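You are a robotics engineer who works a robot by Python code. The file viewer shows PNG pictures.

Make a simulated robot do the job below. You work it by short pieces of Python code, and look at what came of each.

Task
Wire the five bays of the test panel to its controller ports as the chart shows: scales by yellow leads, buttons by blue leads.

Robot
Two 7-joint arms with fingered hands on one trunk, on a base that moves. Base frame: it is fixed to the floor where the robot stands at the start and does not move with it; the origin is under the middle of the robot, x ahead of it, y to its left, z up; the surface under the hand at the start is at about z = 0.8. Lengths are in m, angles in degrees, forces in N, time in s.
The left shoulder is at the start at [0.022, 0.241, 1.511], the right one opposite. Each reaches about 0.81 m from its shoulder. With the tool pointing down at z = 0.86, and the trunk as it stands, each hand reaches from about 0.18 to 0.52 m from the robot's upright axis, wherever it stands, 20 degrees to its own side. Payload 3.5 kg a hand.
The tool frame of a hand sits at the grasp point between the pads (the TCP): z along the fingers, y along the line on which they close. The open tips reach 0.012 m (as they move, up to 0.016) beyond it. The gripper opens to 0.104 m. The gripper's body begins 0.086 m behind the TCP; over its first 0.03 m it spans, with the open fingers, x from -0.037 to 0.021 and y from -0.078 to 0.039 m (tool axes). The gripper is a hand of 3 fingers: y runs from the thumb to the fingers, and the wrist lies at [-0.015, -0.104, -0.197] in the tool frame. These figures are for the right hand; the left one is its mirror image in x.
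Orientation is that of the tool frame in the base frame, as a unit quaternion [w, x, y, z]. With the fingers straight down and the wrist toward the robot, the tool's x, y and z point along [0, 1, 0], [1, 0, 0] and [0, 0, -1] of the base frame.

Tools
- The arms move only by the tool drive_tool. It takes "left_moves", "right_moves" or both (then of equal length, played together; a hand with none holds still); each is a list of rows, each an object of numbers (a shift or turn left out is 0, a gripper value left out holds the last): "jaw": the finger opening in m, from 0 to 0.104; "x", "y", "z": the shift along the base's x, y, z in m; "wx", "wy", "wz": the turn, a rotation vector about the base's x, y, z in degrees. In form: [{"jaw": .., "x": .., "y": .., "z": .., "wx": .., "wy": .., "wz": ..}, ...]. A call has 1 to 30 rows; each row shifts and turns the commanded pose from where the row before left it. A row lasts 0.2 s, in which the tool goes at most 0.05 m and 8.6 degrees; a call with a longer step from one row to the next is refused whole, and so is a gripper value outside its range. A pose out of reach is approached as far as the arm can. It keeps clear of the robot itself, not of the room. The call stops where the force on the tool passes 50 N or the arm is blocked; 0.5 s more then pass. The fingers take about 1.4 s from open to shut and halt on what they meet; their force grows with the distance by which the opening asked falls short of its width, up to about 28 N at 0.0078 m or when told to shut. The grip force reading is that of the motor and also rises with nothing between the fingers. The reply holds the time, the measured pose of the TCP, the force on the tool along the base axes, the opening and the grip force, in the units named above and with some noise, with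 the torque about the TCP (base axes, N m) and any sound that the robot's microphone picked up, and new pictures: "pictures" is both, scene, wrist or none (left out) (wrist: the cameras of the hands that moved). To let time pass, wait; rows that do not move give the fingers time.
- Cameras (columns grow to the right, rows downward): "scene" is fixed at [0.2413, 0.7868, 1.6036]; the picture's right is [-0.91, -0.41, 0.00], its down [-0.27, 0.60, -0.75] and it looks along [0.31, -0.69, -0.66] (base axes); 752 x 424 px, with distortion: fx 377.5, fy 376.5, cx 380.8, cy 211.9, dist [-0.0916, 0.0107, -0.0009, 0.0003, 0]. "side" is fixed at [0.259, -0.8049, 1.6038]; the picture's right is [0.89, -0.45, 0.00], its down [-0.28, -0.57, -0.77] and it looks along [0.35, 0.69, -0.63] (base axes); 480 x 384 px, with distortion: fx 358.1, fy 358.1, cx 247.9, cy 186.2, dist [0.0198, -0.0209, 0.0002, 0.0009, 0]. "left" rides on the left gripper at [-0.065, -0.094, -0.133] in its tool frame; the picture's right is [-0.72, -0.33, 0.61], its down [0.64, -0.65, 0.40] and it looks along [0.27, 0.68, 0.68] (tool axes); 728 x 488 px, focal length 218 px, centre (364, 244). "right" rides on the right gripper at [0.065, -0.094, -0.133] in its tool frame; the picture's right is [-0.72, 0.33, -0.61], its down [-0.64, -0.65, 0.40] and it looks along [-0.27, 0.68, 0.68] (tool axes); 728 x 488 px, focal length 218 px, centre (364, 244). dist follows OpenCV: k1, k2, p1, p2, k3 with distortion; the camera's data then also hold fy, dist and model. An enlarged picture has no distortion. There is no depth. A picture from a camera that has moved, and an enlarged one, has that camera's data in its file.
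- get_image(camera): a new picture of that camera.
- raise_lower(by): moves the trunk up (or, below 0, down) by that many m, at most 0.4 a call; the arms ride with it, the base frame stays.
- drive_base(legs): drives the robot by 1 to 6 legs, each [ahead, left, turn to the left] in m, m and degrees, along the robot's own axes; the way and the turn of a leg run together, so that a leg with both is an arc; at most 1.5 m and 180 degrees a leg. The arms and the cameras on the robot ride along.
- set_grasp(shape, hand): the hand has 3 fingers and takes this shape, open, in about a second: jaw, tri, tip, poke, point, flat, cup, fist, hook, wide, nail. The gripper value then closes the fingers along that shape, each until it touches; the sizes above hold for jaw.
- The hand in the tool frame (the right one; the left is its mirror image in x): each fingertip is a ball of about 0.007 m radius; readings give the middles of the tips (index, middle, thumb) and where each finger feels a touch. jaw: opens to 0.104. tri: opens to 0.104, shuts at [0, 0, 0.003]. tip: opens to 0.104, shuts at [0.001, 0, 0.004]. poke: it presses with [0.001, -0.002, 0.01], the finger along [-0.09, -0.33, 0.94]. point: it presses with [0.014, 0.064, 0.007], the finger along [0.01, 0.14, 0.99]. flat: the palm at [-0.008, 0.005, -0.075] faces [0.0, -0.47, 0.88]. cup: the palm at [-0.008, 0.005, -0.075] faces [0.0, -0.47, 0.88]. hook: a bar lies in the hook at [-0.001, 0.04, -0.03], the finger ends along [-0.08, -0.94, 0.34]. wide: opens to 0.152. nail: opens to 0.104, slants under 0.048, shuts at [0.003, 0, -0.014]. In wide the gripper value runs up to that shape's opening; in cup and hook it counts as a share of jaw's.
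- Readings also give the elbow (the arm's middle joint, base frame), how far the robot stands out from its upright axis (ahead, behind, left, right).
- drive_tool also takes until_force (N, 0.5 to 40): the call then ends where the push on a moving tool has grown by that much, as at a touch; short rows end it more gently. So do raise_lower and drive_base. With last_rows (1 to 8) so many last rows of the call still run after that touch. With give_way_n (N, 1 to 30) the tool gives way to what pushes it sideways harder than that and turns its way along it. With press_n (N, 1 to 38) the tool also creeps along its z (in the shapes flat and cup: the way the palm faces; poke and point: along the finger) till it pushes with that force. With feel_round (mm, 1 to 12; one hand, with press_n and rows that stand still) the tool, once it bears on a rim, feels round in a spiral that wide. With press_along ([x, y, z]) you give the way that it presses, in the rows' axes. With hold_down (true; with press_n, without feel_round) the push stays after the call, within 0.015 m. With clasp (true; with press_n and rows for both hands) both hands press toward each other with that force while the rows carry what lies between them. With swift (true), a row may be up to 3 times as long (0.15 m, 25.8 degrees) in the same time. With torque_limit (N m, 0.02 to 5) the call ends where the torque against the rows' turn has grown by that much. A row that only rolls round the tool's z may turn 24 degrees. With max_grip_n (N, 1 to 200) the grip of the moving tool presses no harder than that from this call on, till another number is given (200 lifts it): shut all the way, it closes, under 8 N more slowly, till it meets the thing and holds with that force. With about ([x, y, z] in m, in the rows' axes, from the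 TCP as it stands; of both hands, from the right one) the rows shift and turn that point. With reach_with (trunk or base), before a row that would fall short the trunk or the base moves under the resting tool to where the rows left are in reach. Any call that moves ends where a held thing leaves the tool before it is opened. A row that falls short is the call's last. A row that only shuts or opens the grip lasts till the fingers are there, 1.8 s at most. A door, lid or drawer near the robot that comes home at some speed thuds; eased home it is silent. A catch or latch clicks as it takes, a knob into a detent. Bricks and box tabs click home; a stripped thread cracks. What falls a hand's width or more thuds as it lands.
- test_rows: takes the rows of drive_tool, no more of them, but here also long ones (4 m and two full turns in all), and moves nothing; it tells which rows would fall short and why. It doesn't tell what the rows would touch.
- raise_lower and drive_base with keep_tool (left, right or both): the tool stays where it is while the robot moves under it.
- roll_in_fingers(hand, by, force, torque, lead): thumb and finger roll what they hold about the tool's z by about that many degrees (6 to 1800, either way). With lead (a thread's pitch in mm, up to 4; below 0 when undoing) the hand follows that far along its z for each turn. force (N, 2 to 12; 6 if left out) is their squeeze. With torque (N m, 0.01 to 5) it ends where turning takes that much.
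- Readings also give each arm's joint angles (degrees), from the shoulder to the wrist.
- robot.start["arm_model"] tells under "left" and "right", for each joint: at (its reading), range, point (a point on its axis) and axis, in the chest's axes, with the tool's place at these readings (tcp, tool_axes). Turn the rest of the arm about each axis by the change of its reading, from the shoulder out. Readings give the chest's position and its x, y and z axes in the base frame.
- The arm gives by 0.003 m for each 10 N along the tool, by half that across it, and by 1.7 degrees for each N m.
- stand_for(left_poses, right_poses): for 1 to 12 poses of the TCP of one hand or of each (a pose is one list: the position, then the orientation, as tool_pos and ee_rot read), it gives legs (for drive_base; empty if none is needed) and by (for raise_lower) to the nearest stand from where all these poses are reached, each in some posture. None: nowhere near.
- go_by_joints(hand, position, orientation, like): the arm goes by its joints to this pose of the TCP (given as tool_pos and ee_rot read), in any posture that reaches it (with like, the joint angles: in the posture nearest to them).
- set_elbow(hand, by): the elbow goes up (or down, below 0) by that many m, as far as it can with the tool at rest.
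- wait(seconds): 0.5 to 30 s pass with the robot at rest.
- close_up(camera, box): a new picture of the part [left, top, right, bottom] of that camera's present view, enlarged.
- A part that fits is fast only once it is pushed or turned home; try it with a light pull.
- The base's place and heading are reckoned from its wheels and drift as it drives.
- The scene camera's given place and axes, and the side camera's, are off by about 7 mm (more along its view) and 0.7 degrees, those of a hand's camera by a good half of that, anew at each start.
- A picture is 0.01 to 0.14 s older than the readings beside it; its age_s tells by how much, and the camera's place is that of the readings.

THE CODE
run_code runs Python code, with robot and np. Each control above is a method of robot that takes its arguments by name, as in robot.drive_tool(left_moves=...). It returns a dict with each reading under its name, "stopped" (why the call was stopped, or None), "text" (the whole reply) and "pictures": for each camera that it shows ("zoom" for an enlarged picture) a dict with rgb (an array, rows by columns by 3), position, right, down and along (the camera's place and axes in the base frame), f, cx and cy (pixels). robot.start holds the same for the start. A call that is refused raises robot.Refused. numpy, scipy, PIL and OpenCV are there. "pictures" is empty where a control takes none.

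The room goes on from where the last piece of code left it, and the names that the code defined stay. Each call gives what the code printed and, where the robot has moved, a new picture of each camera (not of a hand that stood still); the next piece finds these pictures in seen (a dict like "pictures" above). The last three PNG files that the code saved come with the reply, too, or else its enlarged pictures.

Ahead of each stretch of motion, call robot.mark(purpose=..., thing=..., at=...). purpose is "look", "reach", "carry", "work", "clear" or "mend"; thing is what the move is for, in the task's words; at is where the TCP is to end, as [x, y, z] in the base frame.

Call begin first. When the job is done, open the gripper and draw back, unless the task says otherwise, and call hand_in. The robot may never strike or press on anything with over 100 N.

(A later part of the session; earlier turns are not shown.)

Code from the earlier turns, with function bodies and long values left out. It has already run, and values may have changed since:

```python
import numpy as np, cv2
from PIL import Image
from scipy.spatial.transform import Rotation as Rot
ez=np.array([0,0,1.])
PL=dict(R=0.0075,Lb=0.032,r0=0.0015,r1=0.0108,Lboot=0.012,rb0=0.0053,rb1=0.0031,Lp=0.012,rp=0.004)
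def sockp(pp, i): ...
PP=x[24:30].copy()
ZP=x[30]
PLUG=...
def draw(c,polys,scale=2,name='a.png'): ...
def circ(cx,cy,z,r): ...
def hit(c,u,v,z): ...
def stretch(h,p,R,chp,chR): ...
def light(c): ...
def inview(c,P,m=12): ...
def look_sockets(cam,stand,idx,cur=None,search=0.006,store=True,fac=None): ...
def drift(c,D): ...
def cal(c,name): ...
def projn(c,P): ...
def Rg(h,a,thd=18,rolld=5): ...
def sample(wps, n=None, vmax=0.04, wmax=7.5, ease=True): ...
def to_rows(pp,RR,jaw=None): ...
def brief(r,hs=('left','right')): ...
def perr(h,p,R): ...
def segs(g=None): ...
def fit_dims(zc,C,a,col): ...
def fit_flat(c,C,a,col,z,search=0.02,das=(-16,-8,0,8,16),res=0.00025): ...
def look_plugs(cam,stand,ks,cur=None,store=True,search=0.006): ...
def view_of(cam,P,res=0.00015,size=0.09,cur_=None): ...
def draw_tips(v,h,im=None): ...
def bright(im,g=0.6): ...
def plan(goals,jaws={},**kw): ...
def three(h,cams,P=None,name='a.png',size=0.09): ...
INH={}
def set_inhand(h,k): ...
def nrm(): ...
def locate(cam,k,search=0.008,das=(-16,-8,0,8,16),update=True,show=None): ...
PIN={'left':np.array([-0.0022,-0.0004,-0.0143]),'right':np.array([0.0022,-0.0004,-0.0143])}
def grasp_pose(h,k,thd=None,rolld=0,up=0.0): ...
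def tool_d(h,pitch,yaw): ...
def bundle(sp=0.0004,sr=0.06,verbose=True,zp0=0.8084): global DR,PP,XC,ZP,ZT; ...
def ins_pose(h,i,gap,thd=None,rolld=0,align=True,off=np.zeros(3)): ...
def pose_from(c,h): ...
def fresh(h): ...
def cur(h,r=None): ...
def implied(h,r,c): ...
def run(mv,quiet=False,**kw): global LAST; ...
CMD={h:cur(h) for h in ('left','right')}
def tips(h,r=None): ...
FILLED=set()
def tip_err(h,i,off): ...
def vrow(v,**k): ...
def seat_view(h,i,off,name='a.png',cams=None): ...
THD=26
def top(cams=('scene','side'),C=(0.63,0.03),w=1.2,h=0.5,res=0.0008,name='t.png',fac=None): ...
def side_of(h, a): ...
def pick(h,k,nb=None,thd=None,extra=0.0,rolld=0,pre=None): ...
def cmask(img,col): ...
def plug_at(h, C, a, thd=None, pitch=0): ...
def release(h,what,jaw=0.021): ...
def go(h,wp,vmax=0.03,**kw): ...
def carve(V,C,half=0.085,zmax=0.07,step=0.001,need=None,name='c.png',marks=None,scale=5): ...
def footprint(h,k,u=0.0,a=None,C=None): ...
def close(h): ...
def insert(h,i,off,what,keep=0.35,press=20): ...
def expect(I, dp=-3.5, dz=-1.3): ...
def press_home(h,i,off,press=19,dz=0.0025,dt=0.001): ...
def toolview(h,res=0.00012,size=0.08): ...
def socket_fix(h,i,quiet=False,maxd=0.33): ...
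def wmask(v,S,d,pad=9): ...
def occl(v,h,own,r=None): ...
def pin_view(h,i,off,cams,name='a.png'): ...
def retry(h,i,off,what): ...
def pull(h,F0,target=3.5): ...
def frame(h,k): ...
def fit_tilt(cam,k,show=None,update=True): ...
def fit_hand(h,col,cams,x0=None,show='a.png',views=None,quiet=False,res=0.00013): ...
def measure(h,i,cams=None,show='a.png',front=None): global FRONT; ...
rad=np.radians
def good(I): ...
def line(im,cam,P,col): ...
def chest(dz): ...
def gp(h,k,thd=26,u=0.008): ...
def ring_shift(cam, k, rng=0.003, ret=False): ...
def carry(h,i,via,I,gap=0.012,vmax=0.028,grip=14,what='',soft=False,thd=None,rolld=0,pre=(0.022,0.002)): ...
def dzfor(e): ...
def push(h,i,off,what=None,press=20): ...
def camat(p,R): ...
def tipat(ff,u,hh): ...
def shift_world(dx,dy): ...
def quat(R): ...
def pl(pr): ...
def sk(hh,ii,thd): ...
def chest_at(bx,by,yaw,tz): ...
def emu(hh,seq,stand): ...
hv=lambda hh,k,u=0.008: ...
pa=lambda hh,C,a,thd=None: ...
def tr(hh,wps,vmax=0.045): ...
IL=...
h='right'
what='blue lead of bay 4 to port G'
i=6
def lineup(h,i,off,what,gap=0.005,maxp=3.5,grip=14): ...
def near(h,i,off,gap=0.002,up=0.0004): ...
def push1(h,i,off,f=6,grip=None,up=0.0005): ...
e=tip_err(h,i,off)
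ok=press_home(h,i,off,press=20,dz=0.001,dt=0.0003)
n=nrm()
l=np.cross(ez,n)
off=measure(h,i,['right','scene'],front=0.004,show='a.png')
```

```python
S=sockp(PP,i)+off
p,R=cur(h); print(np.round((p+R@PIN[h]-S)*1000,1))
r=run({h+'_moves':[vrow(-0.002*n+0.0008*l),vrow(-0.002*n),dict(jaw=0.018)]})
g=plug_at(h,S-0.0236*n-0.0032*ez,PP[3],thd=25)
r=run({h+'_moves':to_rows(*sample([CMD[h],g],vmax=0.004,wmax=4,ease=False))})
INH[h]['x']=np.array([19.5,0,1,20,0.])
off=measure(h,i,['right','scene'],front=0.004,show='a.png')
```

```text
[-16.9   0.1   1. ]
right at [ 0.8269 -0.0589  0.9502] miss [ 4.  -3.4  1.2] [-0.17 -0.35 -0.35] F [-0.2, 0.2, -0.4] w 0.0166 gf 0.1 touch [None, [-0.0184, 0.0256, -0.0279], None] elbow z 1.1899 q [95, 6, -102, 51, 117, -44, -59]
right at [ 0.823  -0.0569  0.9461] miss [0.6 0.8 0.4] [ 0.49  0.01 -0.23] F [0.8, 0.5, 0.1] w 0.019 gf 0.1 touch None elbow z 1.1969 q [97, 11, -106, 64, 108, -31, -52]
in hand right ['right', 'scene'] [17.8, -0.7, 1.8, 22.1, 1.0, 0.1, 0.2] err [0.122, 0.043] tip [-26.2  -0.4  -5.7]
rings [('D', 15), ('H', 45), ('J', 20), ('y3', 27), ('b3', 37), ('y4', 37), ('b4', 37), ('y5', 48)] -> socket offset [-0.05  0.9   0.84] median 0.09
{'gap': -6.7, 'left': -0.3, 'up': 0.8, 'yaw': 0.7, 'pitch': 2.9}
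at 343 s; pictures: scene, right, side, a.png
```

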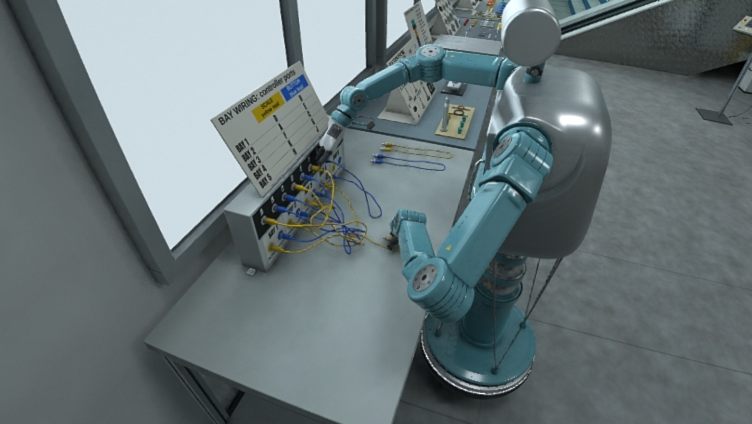

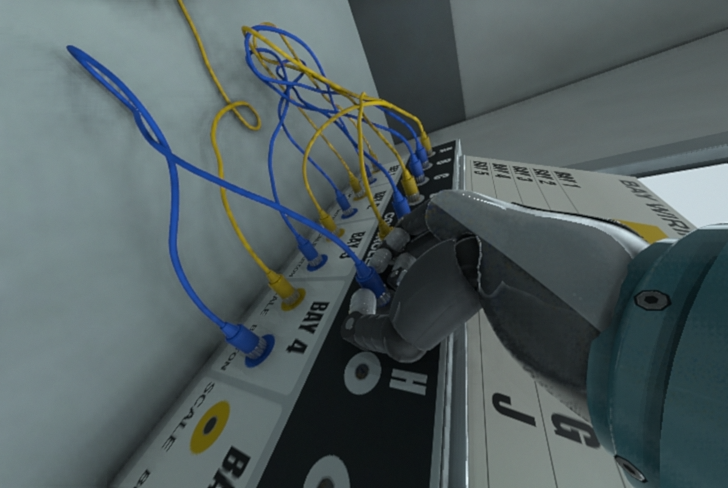

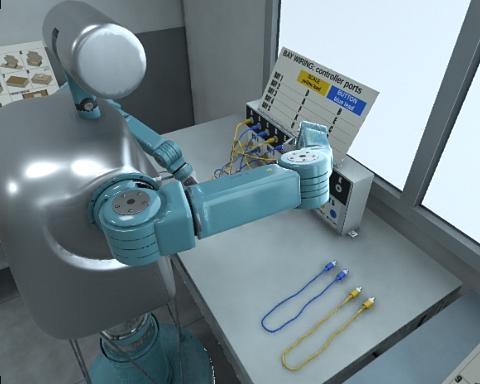

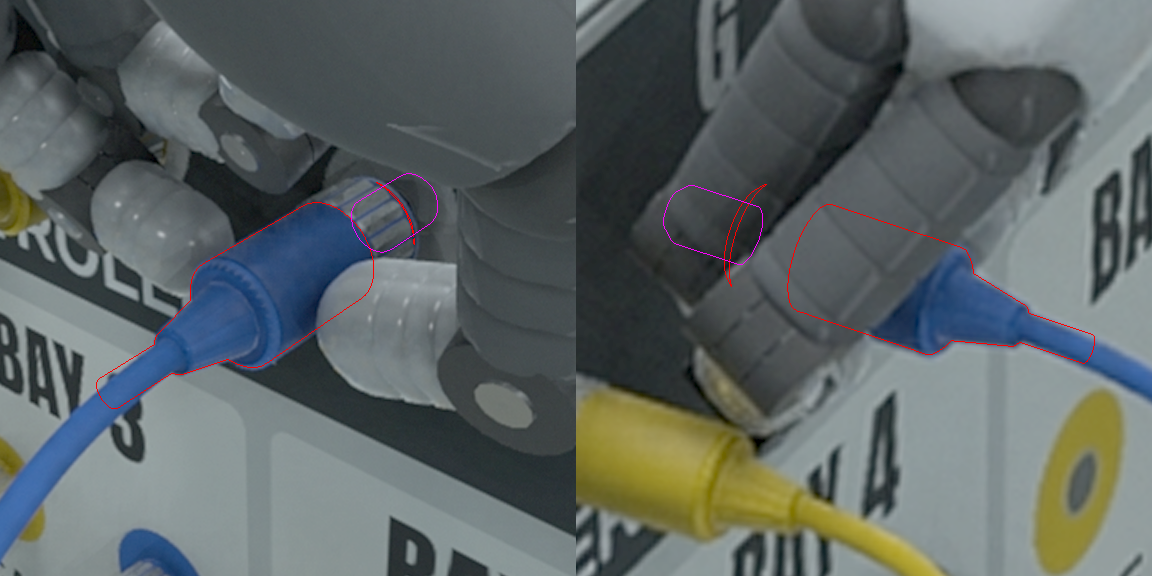

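```python
r=run({h+'_moves':[vrow(-0.0012*n-0.0005*l),dict(jaw=0.0)]},max_grip_n=14)
off=measure(h,i,['right','scene'],front=0.004,show='a.png')
robot.mark(purpose='work',thing=what,at=(cur(h)[0]+0.005*n).tolist())
e=tip_err(h,i,off)
ok=press_home(h,i,off,press=21,dz=float(np.clip(0.45*e['pitch'],0,2.5))*0.001,dt=0.0012); print(ok,FILLED)
seat_view(h,i,off,name='b.png',cams=['right','scene'])
```

```text
right at [ 0.8227 -0.0583  0.9451] miss [ 0.8 -0.8 -1.1] [ 0.08  0.1  -0.01] F [1.3, -1.1, -0.4] w 0.0104 gf 14.2 touch [[0.0034, 0.0071, -0.0151], None, [0.0025, -0.0081, -0.0176]] elbow z 1.201 q [97, 11, -106, 64, 108, -31, -52]
in hand right ['right', 'scene'] [17.8, -0.3, 3.9, 24.0, 0.1, -0.6, 0.8] err [0.089, 0.065] tip [-26.7  -0.5  -6.8]
rings [('D', 15), ('H', 45), ('J', 22), ('y3', 30), ('b3', 37), ('y4', 37), ('b4', 37), ('y5', 48)] -> socket offset [ 0.08 -0.14  0.97] median 0.1
{'gap': -6.3, 'left': -0.8, 'up': 0.8, 'yaw': -0.1, 'pitch': 1.0}
right at [ 0.8293 -0.0562  0.9434] miss [ 6.5  3.3 -2.1] [-0.18  0.28  0.58] F [-15.66, -1.6, -0.3] w 0.0093 gf 23.7 touch [[0.0034, 0.0057, -0.0144], None, [0.0056, -0.0079, -0.0173]] elbow z 1.1895 q [95, 9, -103, 59, 110, -34, -58]
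  > heard: snap
[-19.2, -2.9, -0.2] [0.07, -0.28, 0.05] {'gap': np.float64(-13.1), 'left': np.float64(1.0), 'up': np.float64(-0.9), 'yaw': np.float64(0.5), 'pitch': np.float64(0.7)}
pull 0.6 w 0.008
pull 2.5 w 0.0079
True {0, 1, 2, 3, 4, 5, 6, 10, 11, 12, 13, 14, 15, 16, 17}
at 348 s; pictures: scene, right, side, a.png, b.png
```

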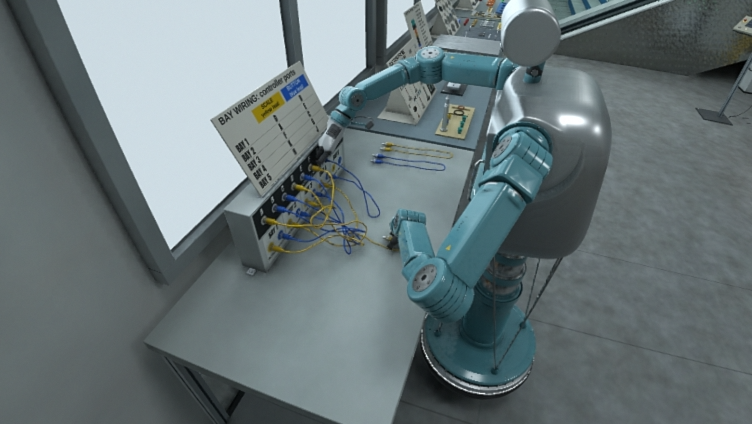

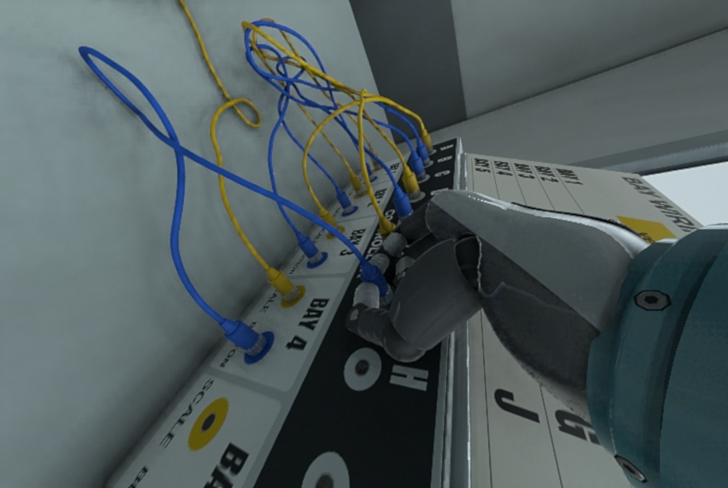

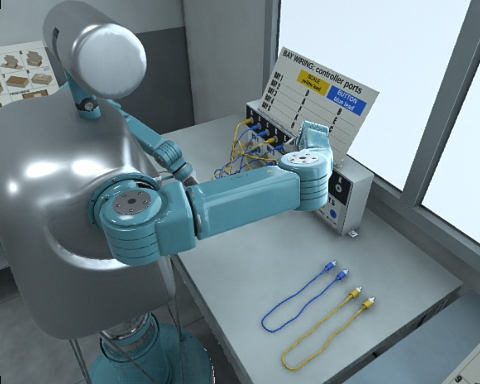

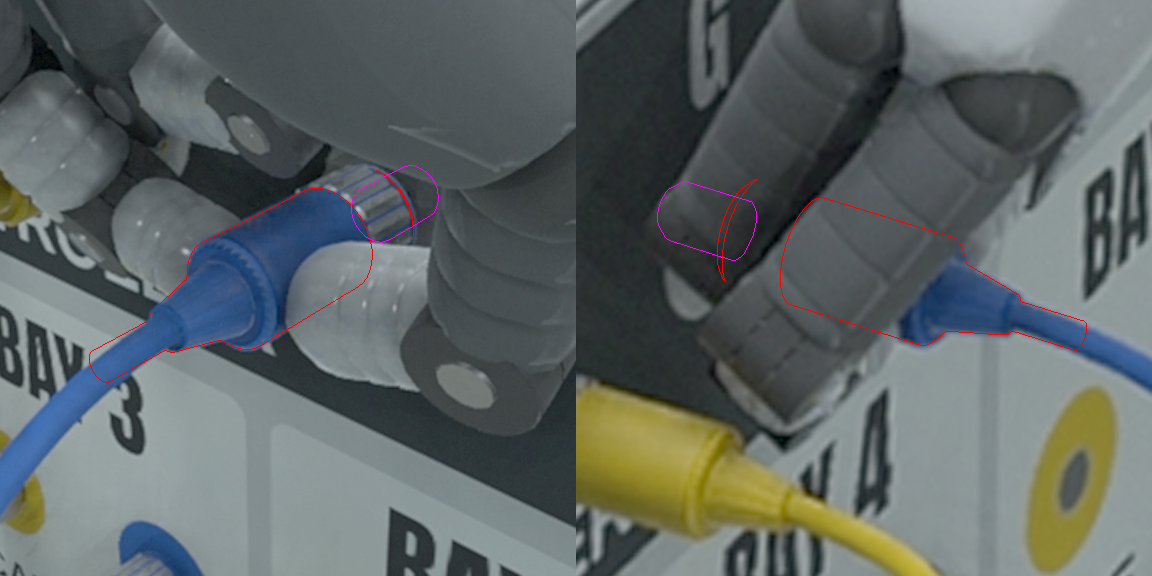

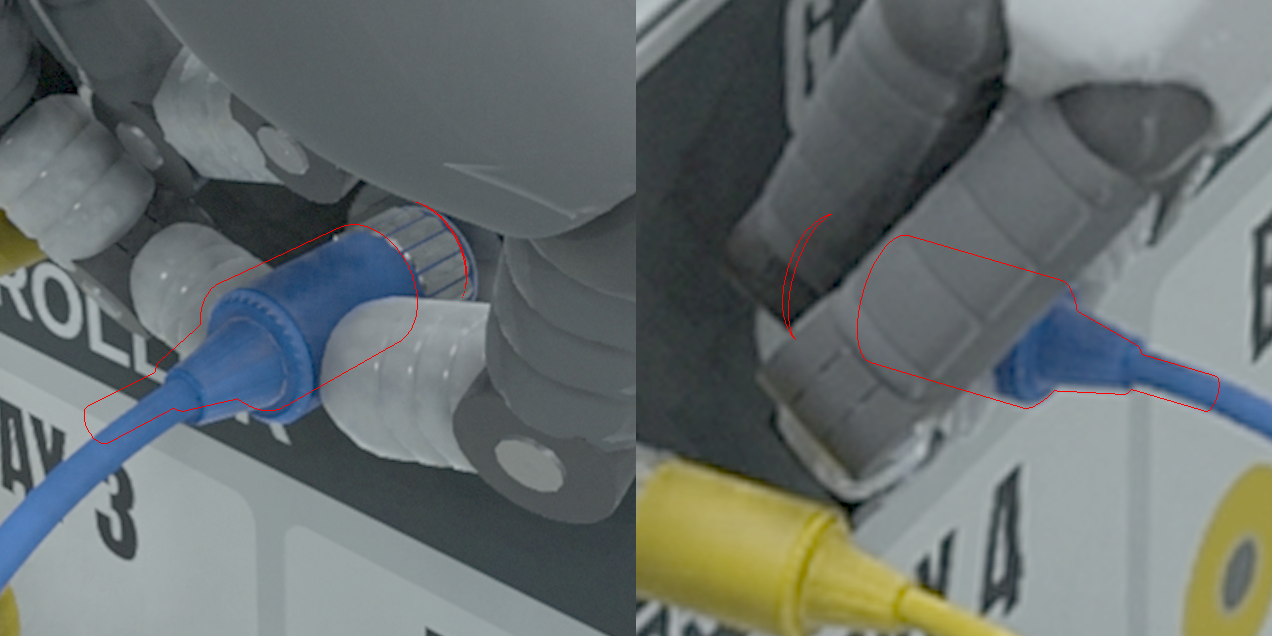

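```python
n=nrm(); l=np.cross(ez,n); p,R=CMD['right']
wp0=[(p-0.007*n+0.016*ez,R),(p-0.035*n+0.038*ez-0.012*l,R)]
g=grasp_pose('right','10b',up=0.045); mid=[pa('right',[0.765,-0.25,0.97],8),pa('right',[0.765,-0.42,0.89],12)]
t=tr('right',wp0+mid+[g,gp('right','10b',u=0.013),pa('right',[0.765,-0.465,0.86],14),pa('right',[0.735,-0.31,0.895],22),pa('right',[0.75,-0.19,0.88],10),sk('right',18,21)]); print(t)
if 'every row' in t:
    release('right',what,0.021)
    robot.mark(purpose='reach',thing='plug of a yellow lead for bay 5 SCALE',at=grasp_pose('right','10b')[0].tolist())
    mv=plan({'right':wp0+mid+[g]},vmax=0.042); mv['right_moves'][4]['jaw']=0.022
    r=run(mv)
    FRONT=-0.001; ims=[]
    for k in ['10a','10b']:
        f,im=locate('right',k,search=0.005,das=(-6,0,6)); ims.append(cv2.resize(im,(500,500)))
    Image.fromarray(np.hstack(ims)).save('a.png')
    fresh('left'); IL=fit_hand('left','y',['left'],x0=IL['x'],show='b.png')
```

```text
every row is in reach
right at [ 0.7741 -0.4724  0.8403] miss [ 0.8  1.8 -0.2] [ 0.15  0.21 -0.27] F [0.4, 0.0, -1.0] w 0.023 gf 0.0 touch None elbow z 1.1383 q [74, 60, -91, 65, 138, -54, -126]
10a right C [ 0.7616 -0.4354  0.8084] moved [0.5 0.8] a 12.8 err 0.05
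10b right C [ 0.7703 -0.4749  0.8084] moved [0.4 0.5] a 12.4 err 0.05
in hand left ['left'] [20.7, 0.5, -0.7, 21.7, -1.4] err [0.151] tip [27.  -0.6 -2. ]
at 353 s; pictures: scene, right, side, a.png, b.png
```

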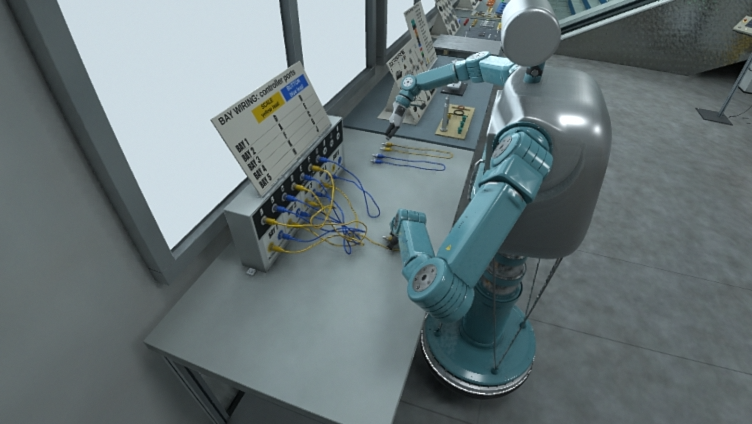

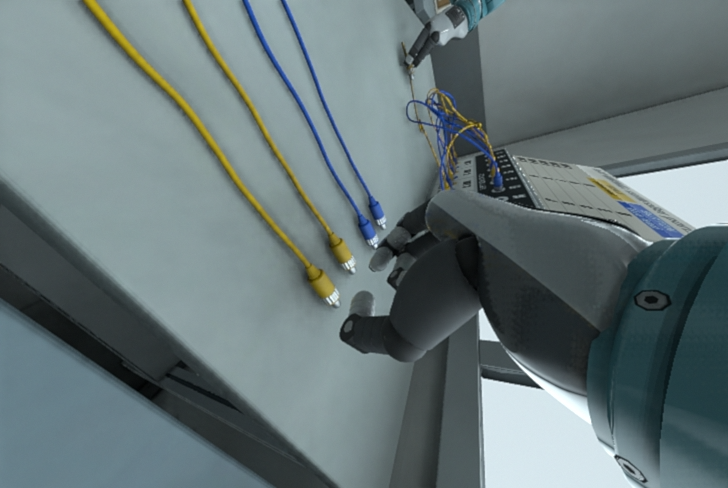

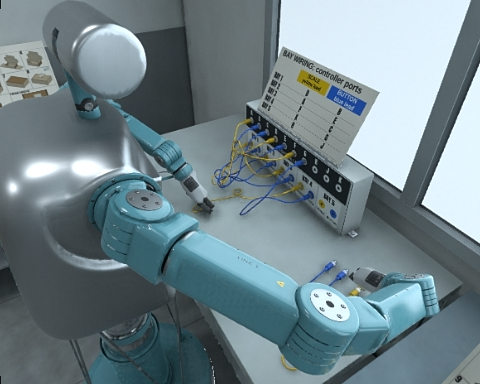

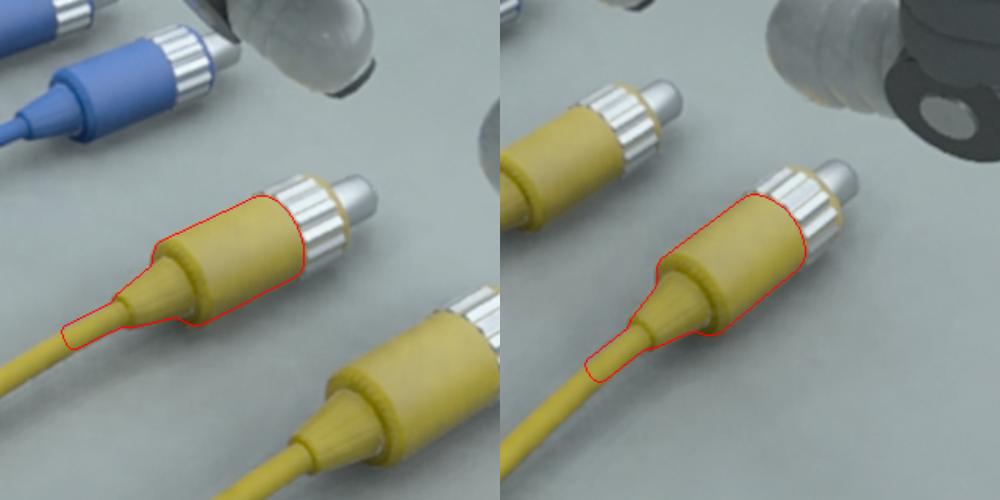

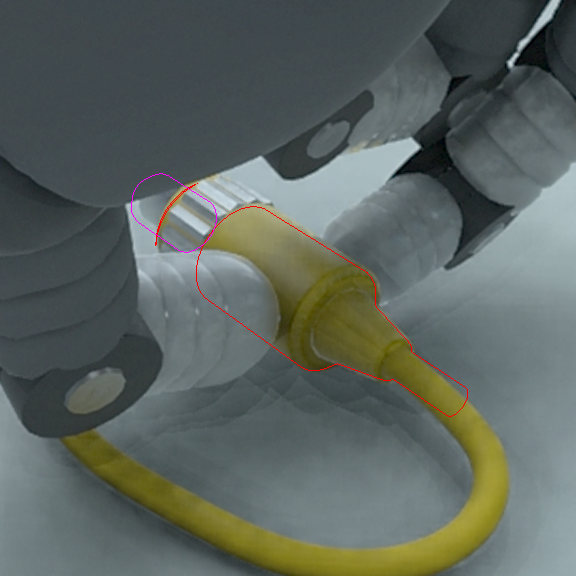

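```python
h='right'; what='yellow lead to bay 5 SCALE'; i=18
ok=pick(h,'10b','10a',extra=0.003); print(ok)
I=fit_hand(h,'y',['right'],x0=[18.5,0,0,THD,0],show='b.png')
if ok and good(I):
    via=[pa(h,[0.768,-0.47,0.865],14),pa(h,[0.74,-0.32,0.91],22),pa(h,[0.748,-0.19,0.885],10)]
    r=carry(h,i,via,expect(I,dp=-3),what=what,grip=12,pre=(0.018,0.004))
    if r: off=measure(h,i,['right','scene'])
```

```text
twin at 40.4 shift 10.6
right at [ 0.7762 -0.4843  0.7976] miss [ 0.2 -0.2  0.1] [-0.21 -0.06  0.11] F [0.6, -1.2, 0.5] w 0.0218 gf 0.0 touch None elbow z 1.1113 q [68, 55, -88, 54, 140, -55, -134]
right at [ 0.7755 -0.4847  0.7942] miss [-0.7 -0.4 -3.4] [ 0.01 -0.01  0.01] F [-0.05, 0.05, 1.43] w 0.0113 gf 5.9 touch [[0.0032, 0.0062, -0.0107], None, [0.0032, -0.0079, -0.0157]] elbow z 1.1065 q [67, 55, -88, 54, 140, -56, -135]
tips over table [4.8 6.4]
True
in hand right ['right'] [18.3, 0.3, 0.7, 24.8, -4.4] err [0.148] tip [-25.6  -2.1  -3.2]
right at [ 0.8118 -0.1617  0.8476] miss [ 0.6  1.3 -1.7] [ 0.21 -0.09  0.18] F [-0.3, -0.1, 0.1] w 0.0096 gf 5.9 touch [[0.003, 0.0065, -0.013], None, [0.0031, -0.008, -0.0158]] elbow z 1.1312 q [83, 24, -99, 65, 114, -35, -78]
in hand right ['right', 'scene'] [18.2, -0.1, 0.6, 20.9, -1.4, -0.3, 0.4] err [0.107, 0.186] tip [-26.3  -1.6  -5. ]
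rings [('K', 16), ('b5', 48)] -> socket offset [-0.47  0.52  1.44] median 0.03
{'gap': 11.6, 'left': 1.3, 'up': -0.0, 'yaw': 3.2, 'pitch': 1.1}
at 361 s; pictures: scene, right, side, b.png, a.png
```

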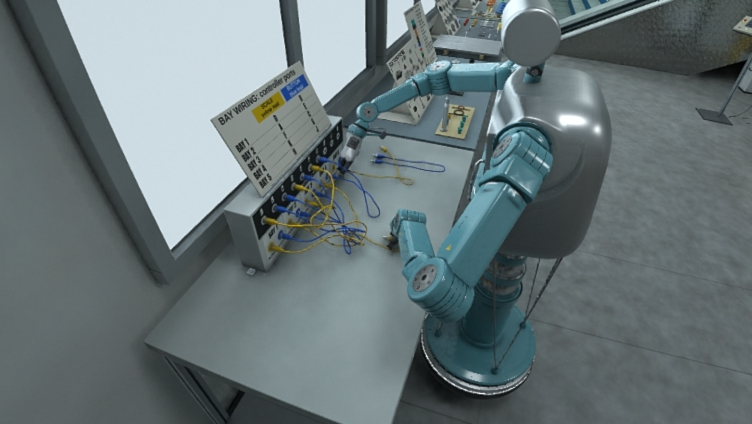

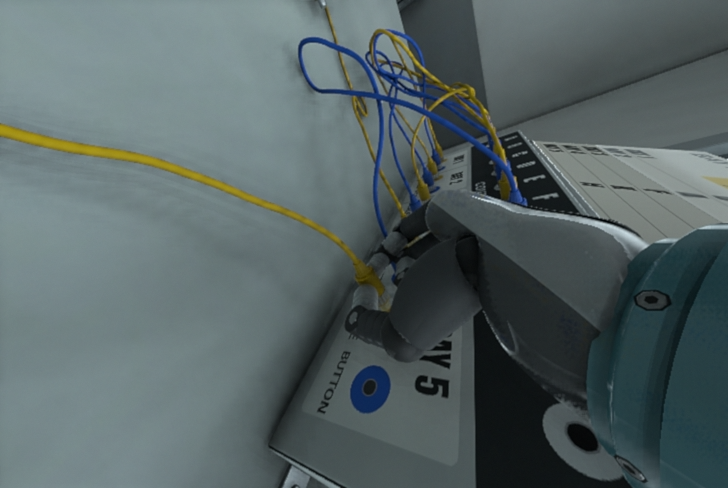

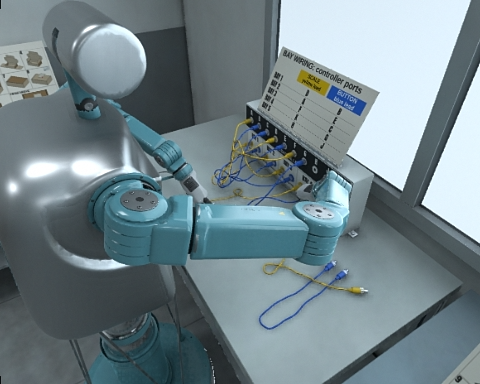

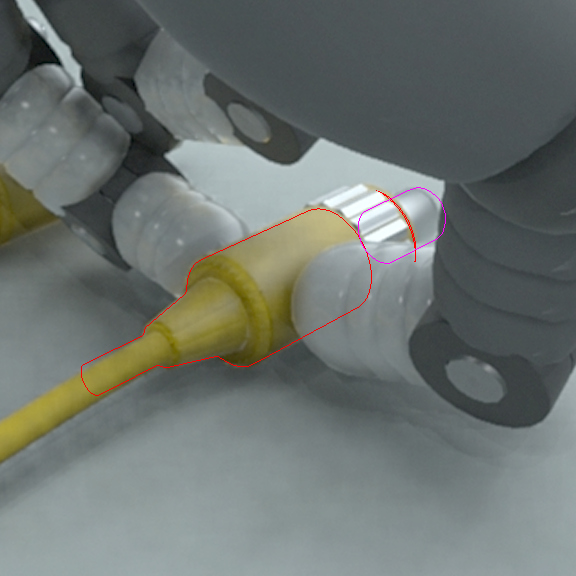

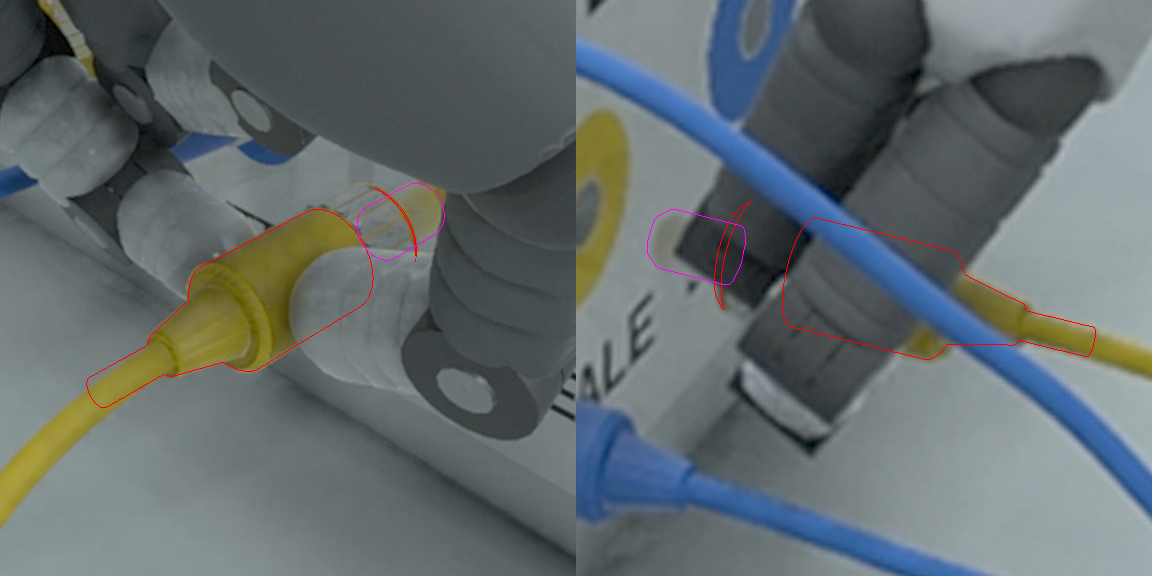

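```python
def lineup(h,i,off,what,gap=0.0035,maxp=3.5,grip=13):
    n=nrm(); I=INH[h]; p,R=CMD[h]
    d=R@I['d']; w=np.cross(d,n); l=np.cross(ez,n); wl=w@l
    if wl>0: w=w-l*(wl-min(0.7*wl,np.radians(maxp)))
    R2=Rot.from_rotvec(w).as_matrix()@R; tip=I['S']+PL['Lp']*I['d']; S=sockp(PP,i)+off
    g=(S-gap*n-R2@tip,R2)
    robot.mark(purpose='work',thing=what,at=(g[0]+(gap+0.011)*n).tolist())
    r=run({h+'_moves':to_rows(*sample([(p,R),g],vmax=0.004,wmax=3,ease=False),jaw=0.0)},quiet=True,max_grip_n=grip)
    print('lined up',r[h+'_miss'],'w',r[h+'_grip_width'],'gf',r[h+'_gripper_force'],'F',r[h+'_force']); return r
lineup(h,i,off,what,gap=0.004)
off=measure(h,i,['right','scene'],front=0.0065)
e=tip_err(h,i,off)
if abs(e['left'])<2.5 and abs(e['up'])<2.5 and abs(e['yaw'])<4 and abs(e['pitch'])<4.5:
    ok=push(h,i,off); print(ok,FILLED)
    seat_view(h,i,off,name='b.png',cams=['right','scene'])
top(cams=('side','scene'),C=(0.66,-0.3),w=0.48,h=0.42,res=0.0006)
```

```text
lined up (array([ 0.3, -1.7,  0.7]), array([-0.28, -0.01, -0.19])) w 0.0092 gf 5.5 F [-0.8, 0.5, 1.3]
in hand right ['right', 'scene'] [18.1, 0.2, 0.6, 20.7, -1.9, -0.9, 0.8] err [0.105, 0.264] tip [-26.3  -2.   -5.2]
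rings [('F', 20), ('b5', 48)] -> socket offset [-0.17 -0.89  1.15] median 0.06
{'gap': 4.0, 'left': -0.7, 'up': 1.1, 'yaw': -0.7, 'pitch': 0.5}
right at [ 0.8322 -0.16    0.8465] miss [-3.2  0.7 -1.5] [ 0.04 -0.05  0.06] F [-0.3, -1.4, 0.5] w 0.0095 gf 13.4 touch [[0.0029, 0.0045, -0.0127], None, [0.0032, -0.0091, -0.0138]] elbow z 1.1261 q [82, 21, -98, 58, 115, -36, -77]
  > stopped in row 9 (right hand): the force on the tool changed by as much as was asked; the commanded pose now lies on the row's line, as far along as the tool got
{'gap': -8.8, 'left': 1.0, 'up': -1.0, 'yaw': -0.6, 'pitch': 0.6}
right at [ 0.8393 -0.1576  0.8466] miss [ 7.   2.7 -2.4] [-0.22  0.46  0.47] F [-15.04, -2.1, -3.33] w 0.0086 gf 23.9 touch [[0.0014, 0.0048, -0.0119], [-0.0178, 0.0239, -0.0282], [0.0048, -0.0082, -0.0149]] elbow z 1.1253 q [81, 18, -95, 52, 116, -39, -81]
[-17.6, -1.9, -3.9] [0.04, -0.18, 0.04] {'gap': np.float64(-16.2), 'left': np.float64(3.0), 'up': np.float64(-1.2), 'yaw': np.float64(-0.1), 'pitch': np.float64(0.1)}
NO SNAP
False {0, 1, 2, 3, 4, 5, 6, 10, 11, 12, 13, 14, 15, 16, 17}
at 366 s; pictures: scene, right, side, a.png, b.png, t.png
```

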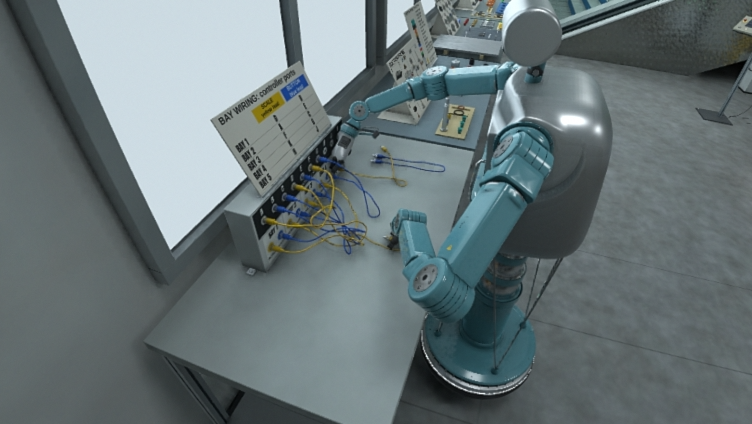

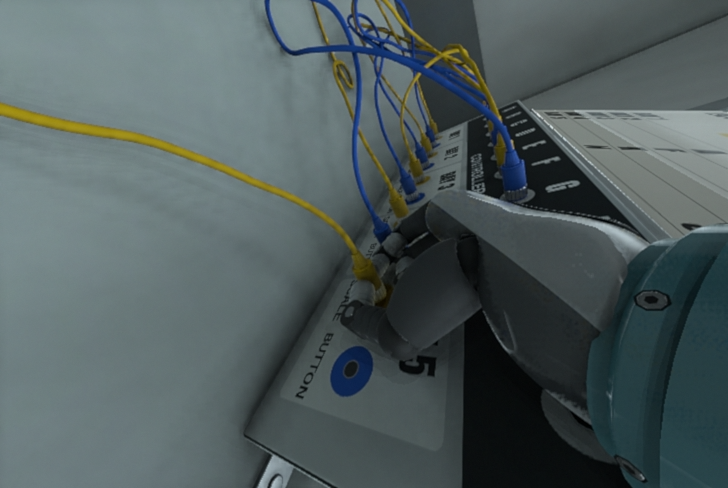

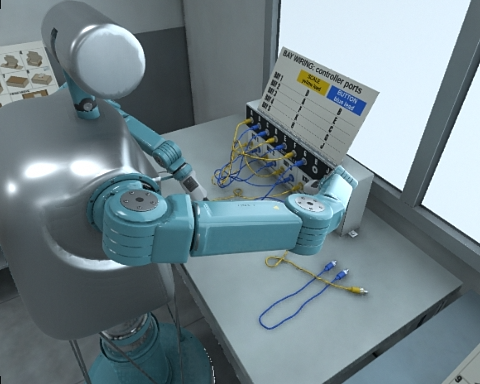

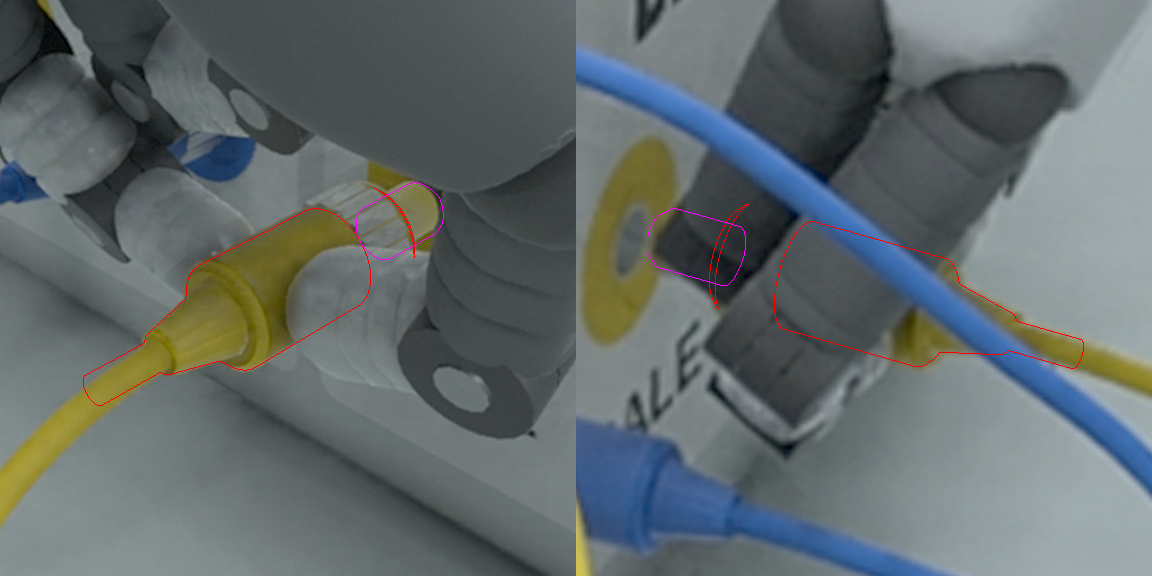

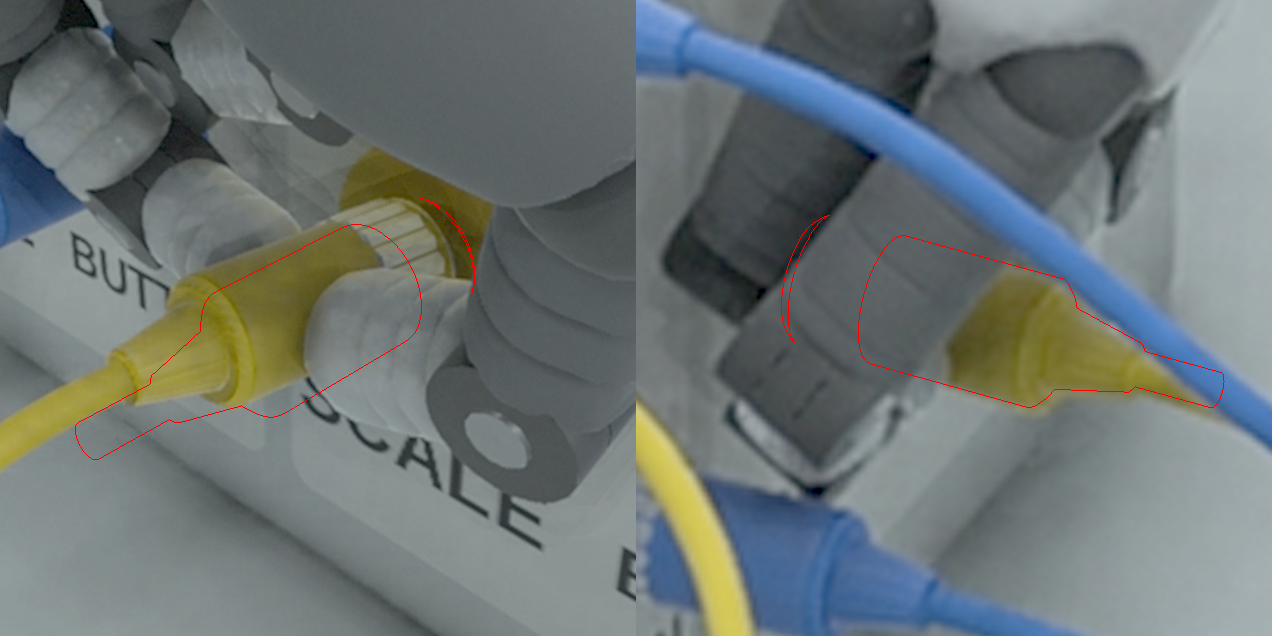

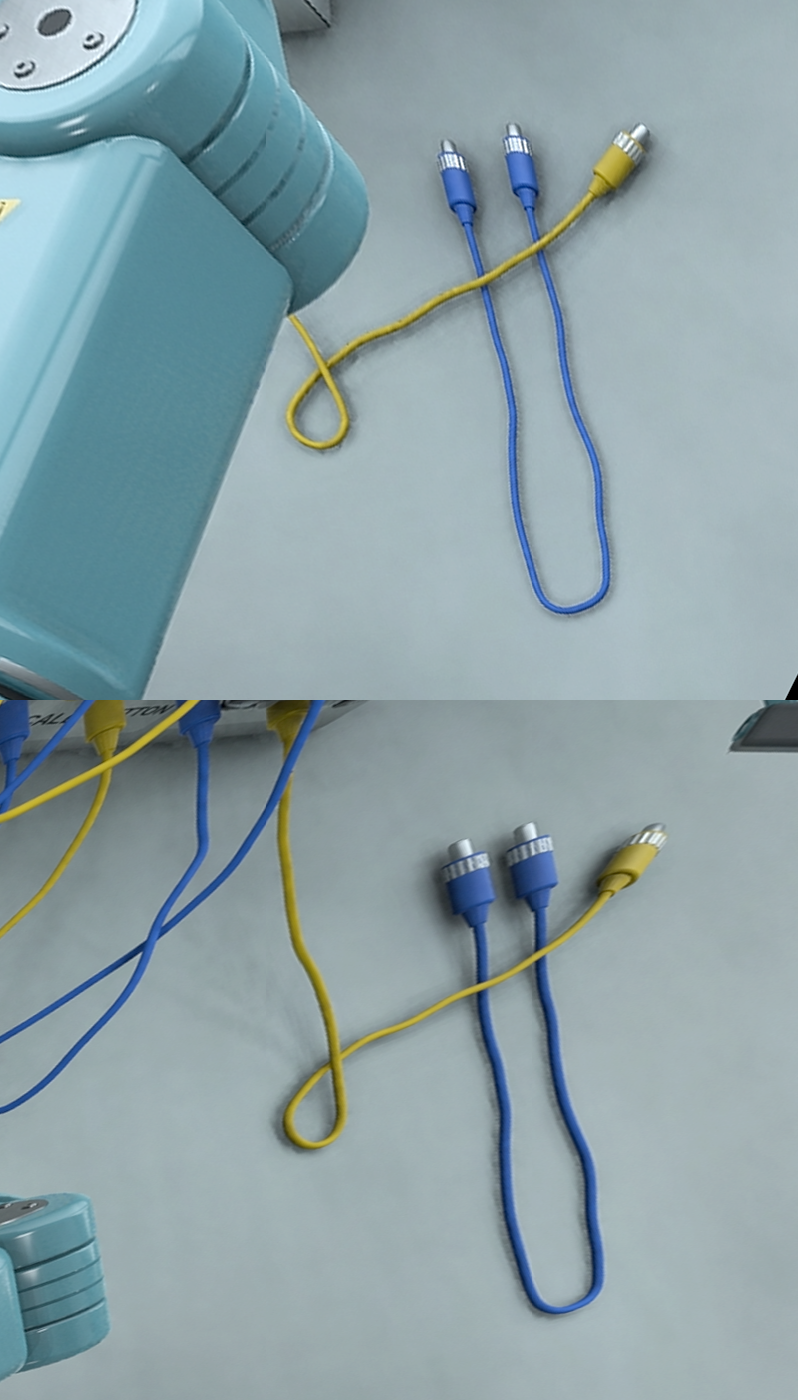

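```python
def press_home(h,i,off,press=20,dz=0.0025,dt=0.001,dp=0.0):
    n=nrm(); t=side_of(h,PP[3]); l=np.cross(ez,n); p,R=CMD[h]
    Rd=Rot.from_rotvec(-np.radians(dp)*l).as_matrix(); c=R@PIN[h]
    d=dz*ez+dt*t+c-Rd@c; w=-dp*l
    row=dict(vrow(d/3),wx=w[0]/3,wy=w[1]/3,wz=w[2]/3)
    r=run({h+'_moves':[row]*3+[{}]*4},press_n=press,press_along=n.tolist(),max_grip_n=24); print(r[h+'_force'],r[h+'_ft_torque'],{k:float(v) for k,v in tip_err(h,i,off).items()})
    if 'snap' not in r['text']: print('NO SNAP'); return False
    F=pull(h,np.array(r[h+'_force'])@n)
    if F>1.2: FILLED.add(i)
    return F>1.2
Ra=Rg(h,PP[3],20,0); Rb=Rg(h,PP[3],27,0); print(np.round(np.degrees(Rot.from_matrix(Rb@Ra.T).as_rotvec()),2), -7*np.cross(ez,nrm()))
ok=press_home(h,i,off,press=21,dz=-0.0012,dt=0.0025,dp=7); print(ok,FILLED)
seat_view(h,i,off,name='b.png',cams=['right','scene'])
```

```text
[ 0.59 -6.98 -0.  ] [ 0.58779128 -6.97527787 -0.        ]
right at [ 0.8445 -0.1588  0.8454] miss [ 3.4  1.1 -0.8] [0.48 0.21 0.15] F [-19.4, 0.14, -3.77] w 0.0092 gf 24.1 touch [[0.0012, 0.0052, -0.0108], [-0.0174, 0.023, -0.0272], [0.0051, -0.0076, -0.0144]] elbow z 1.1187 q [80, 21, -96, 59, 111, -31, -80]
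  > heard: snap
[-20.7, -0.8, -5.2] [0.03, -0.24, 0.09] {'gap': -19.4, 'left': 1.3, 'up': 0.3, 'yaw': -0.1, 'pitch': 6.9}
pull 1.4 w 0.0077
pull 2.8 w 0.0076
True {0, 1, 2, 3, 4, 5, 6, 10, 11, 12, 13, 14, 15, 16, 17, 18}
at 371 s; pictures: scene, right, side, b.png
```

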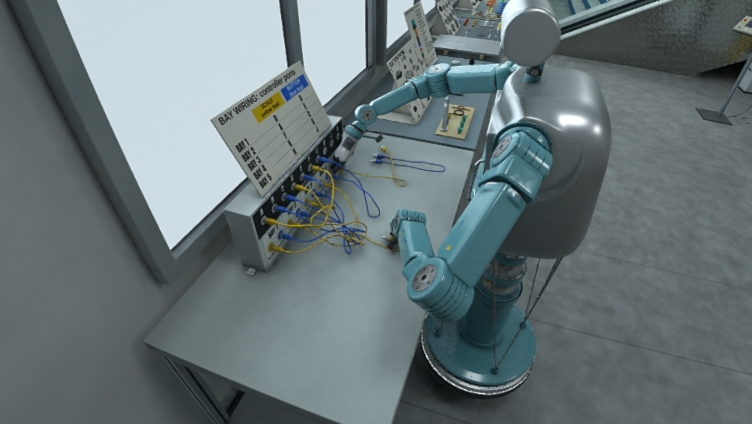

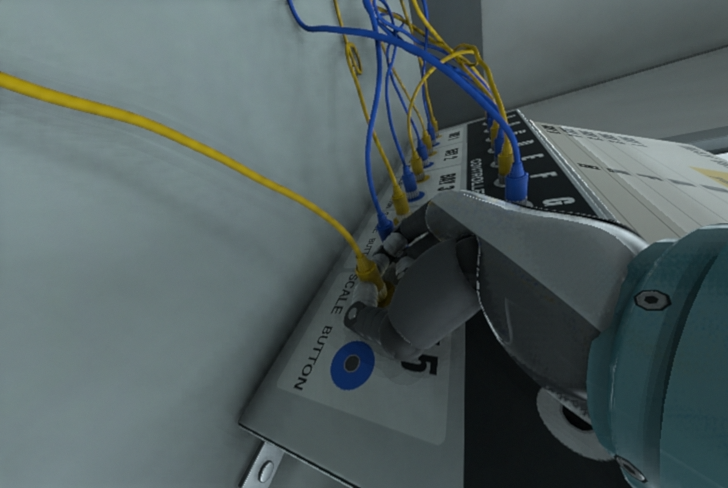

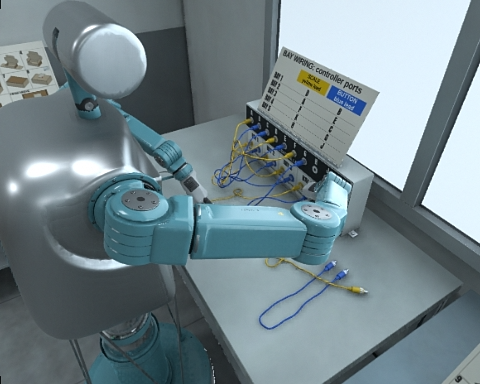

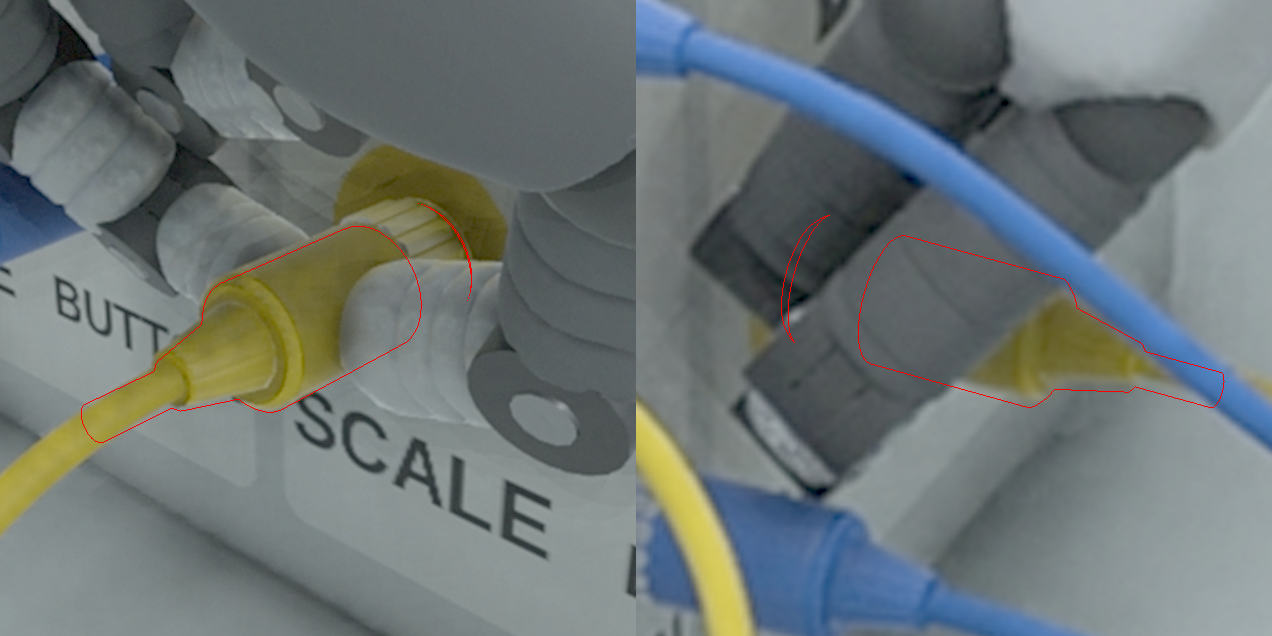

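```python
SG=0.0052; FRONT=-0.001
PLUG['10a']['C']=np.array([0.764,-0.432,ZP]); PLUG['10a']['a']=rad(-36)
f,im=locate('side','10a',search=0.010,das=(-10,-5,0,5,10),show='b.png')
for k in ['9a','9b']: locate('side',k,search=0.008,das=(-5,0,5))
n=nrm(); l=np.cross(ez,n); p,R=CMD['right']
wp0=[(p-0.007*n+0.016*ez,R),(p-0.035*n+0.036*ez-0.012*l,R)]
g=grasp_pose('right','10a',up=0.045); mid=[pa('right',[0.765,-0.32,0.89],-16)]
t=tr('right',wp0+mid+[g,gp('right','10a',u=0),pa('right',[0.755,-0.42,0.865],-30),pa('right',[0.715,-0.28,0.965],-5),pa('right',[0.745,-0.125,0.98],6),sk('right',7,18)]); print(t)
if 'every row' in t and f['err']<0.25:
    release('right',what,0.022)
    robot.mark(purpose='reach',thing='other plug of the yellow lead of bay 5',at=grasp_pose('right','10a')[0].tolist())
    r=go('right',wp0+mid+[g],vmax=0.038)
    f,im=locate('right','10a',search=0.005,das=(-6,0,6),show='a.png')
```

```text
10a side C [ 0.7716 -0.4333  0.8084] moved [ 7.6 -1.3] a -38.8 err 0.05
9a side C [ 0.7575 -0.3372  0.8084] moved [ 0.1 -0.3] a 13.4 err 0.1
9b side C [ 0.7671 -0.3752  0.8084] moved [0.2 0.7] a 11.2 err 0.09
every row is in reach
right at [ 0.774  -0.4339  0.8421] miss [0.3 0.6 1.6] [ 0.18 -0.18  0.08] F [0.2, 0.0, 0.0] w 0.0225 gf 0.1 touch None elbow z 1.1555 q [79, 64, -102, 100, 39, -26, 12]
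10a right C [ 0.772  -0.433   0.8084] moved [0.4 0.2] a -39.0 err 0.05
at 374 s; pictures: scene, right, side, b.png, a.png
```

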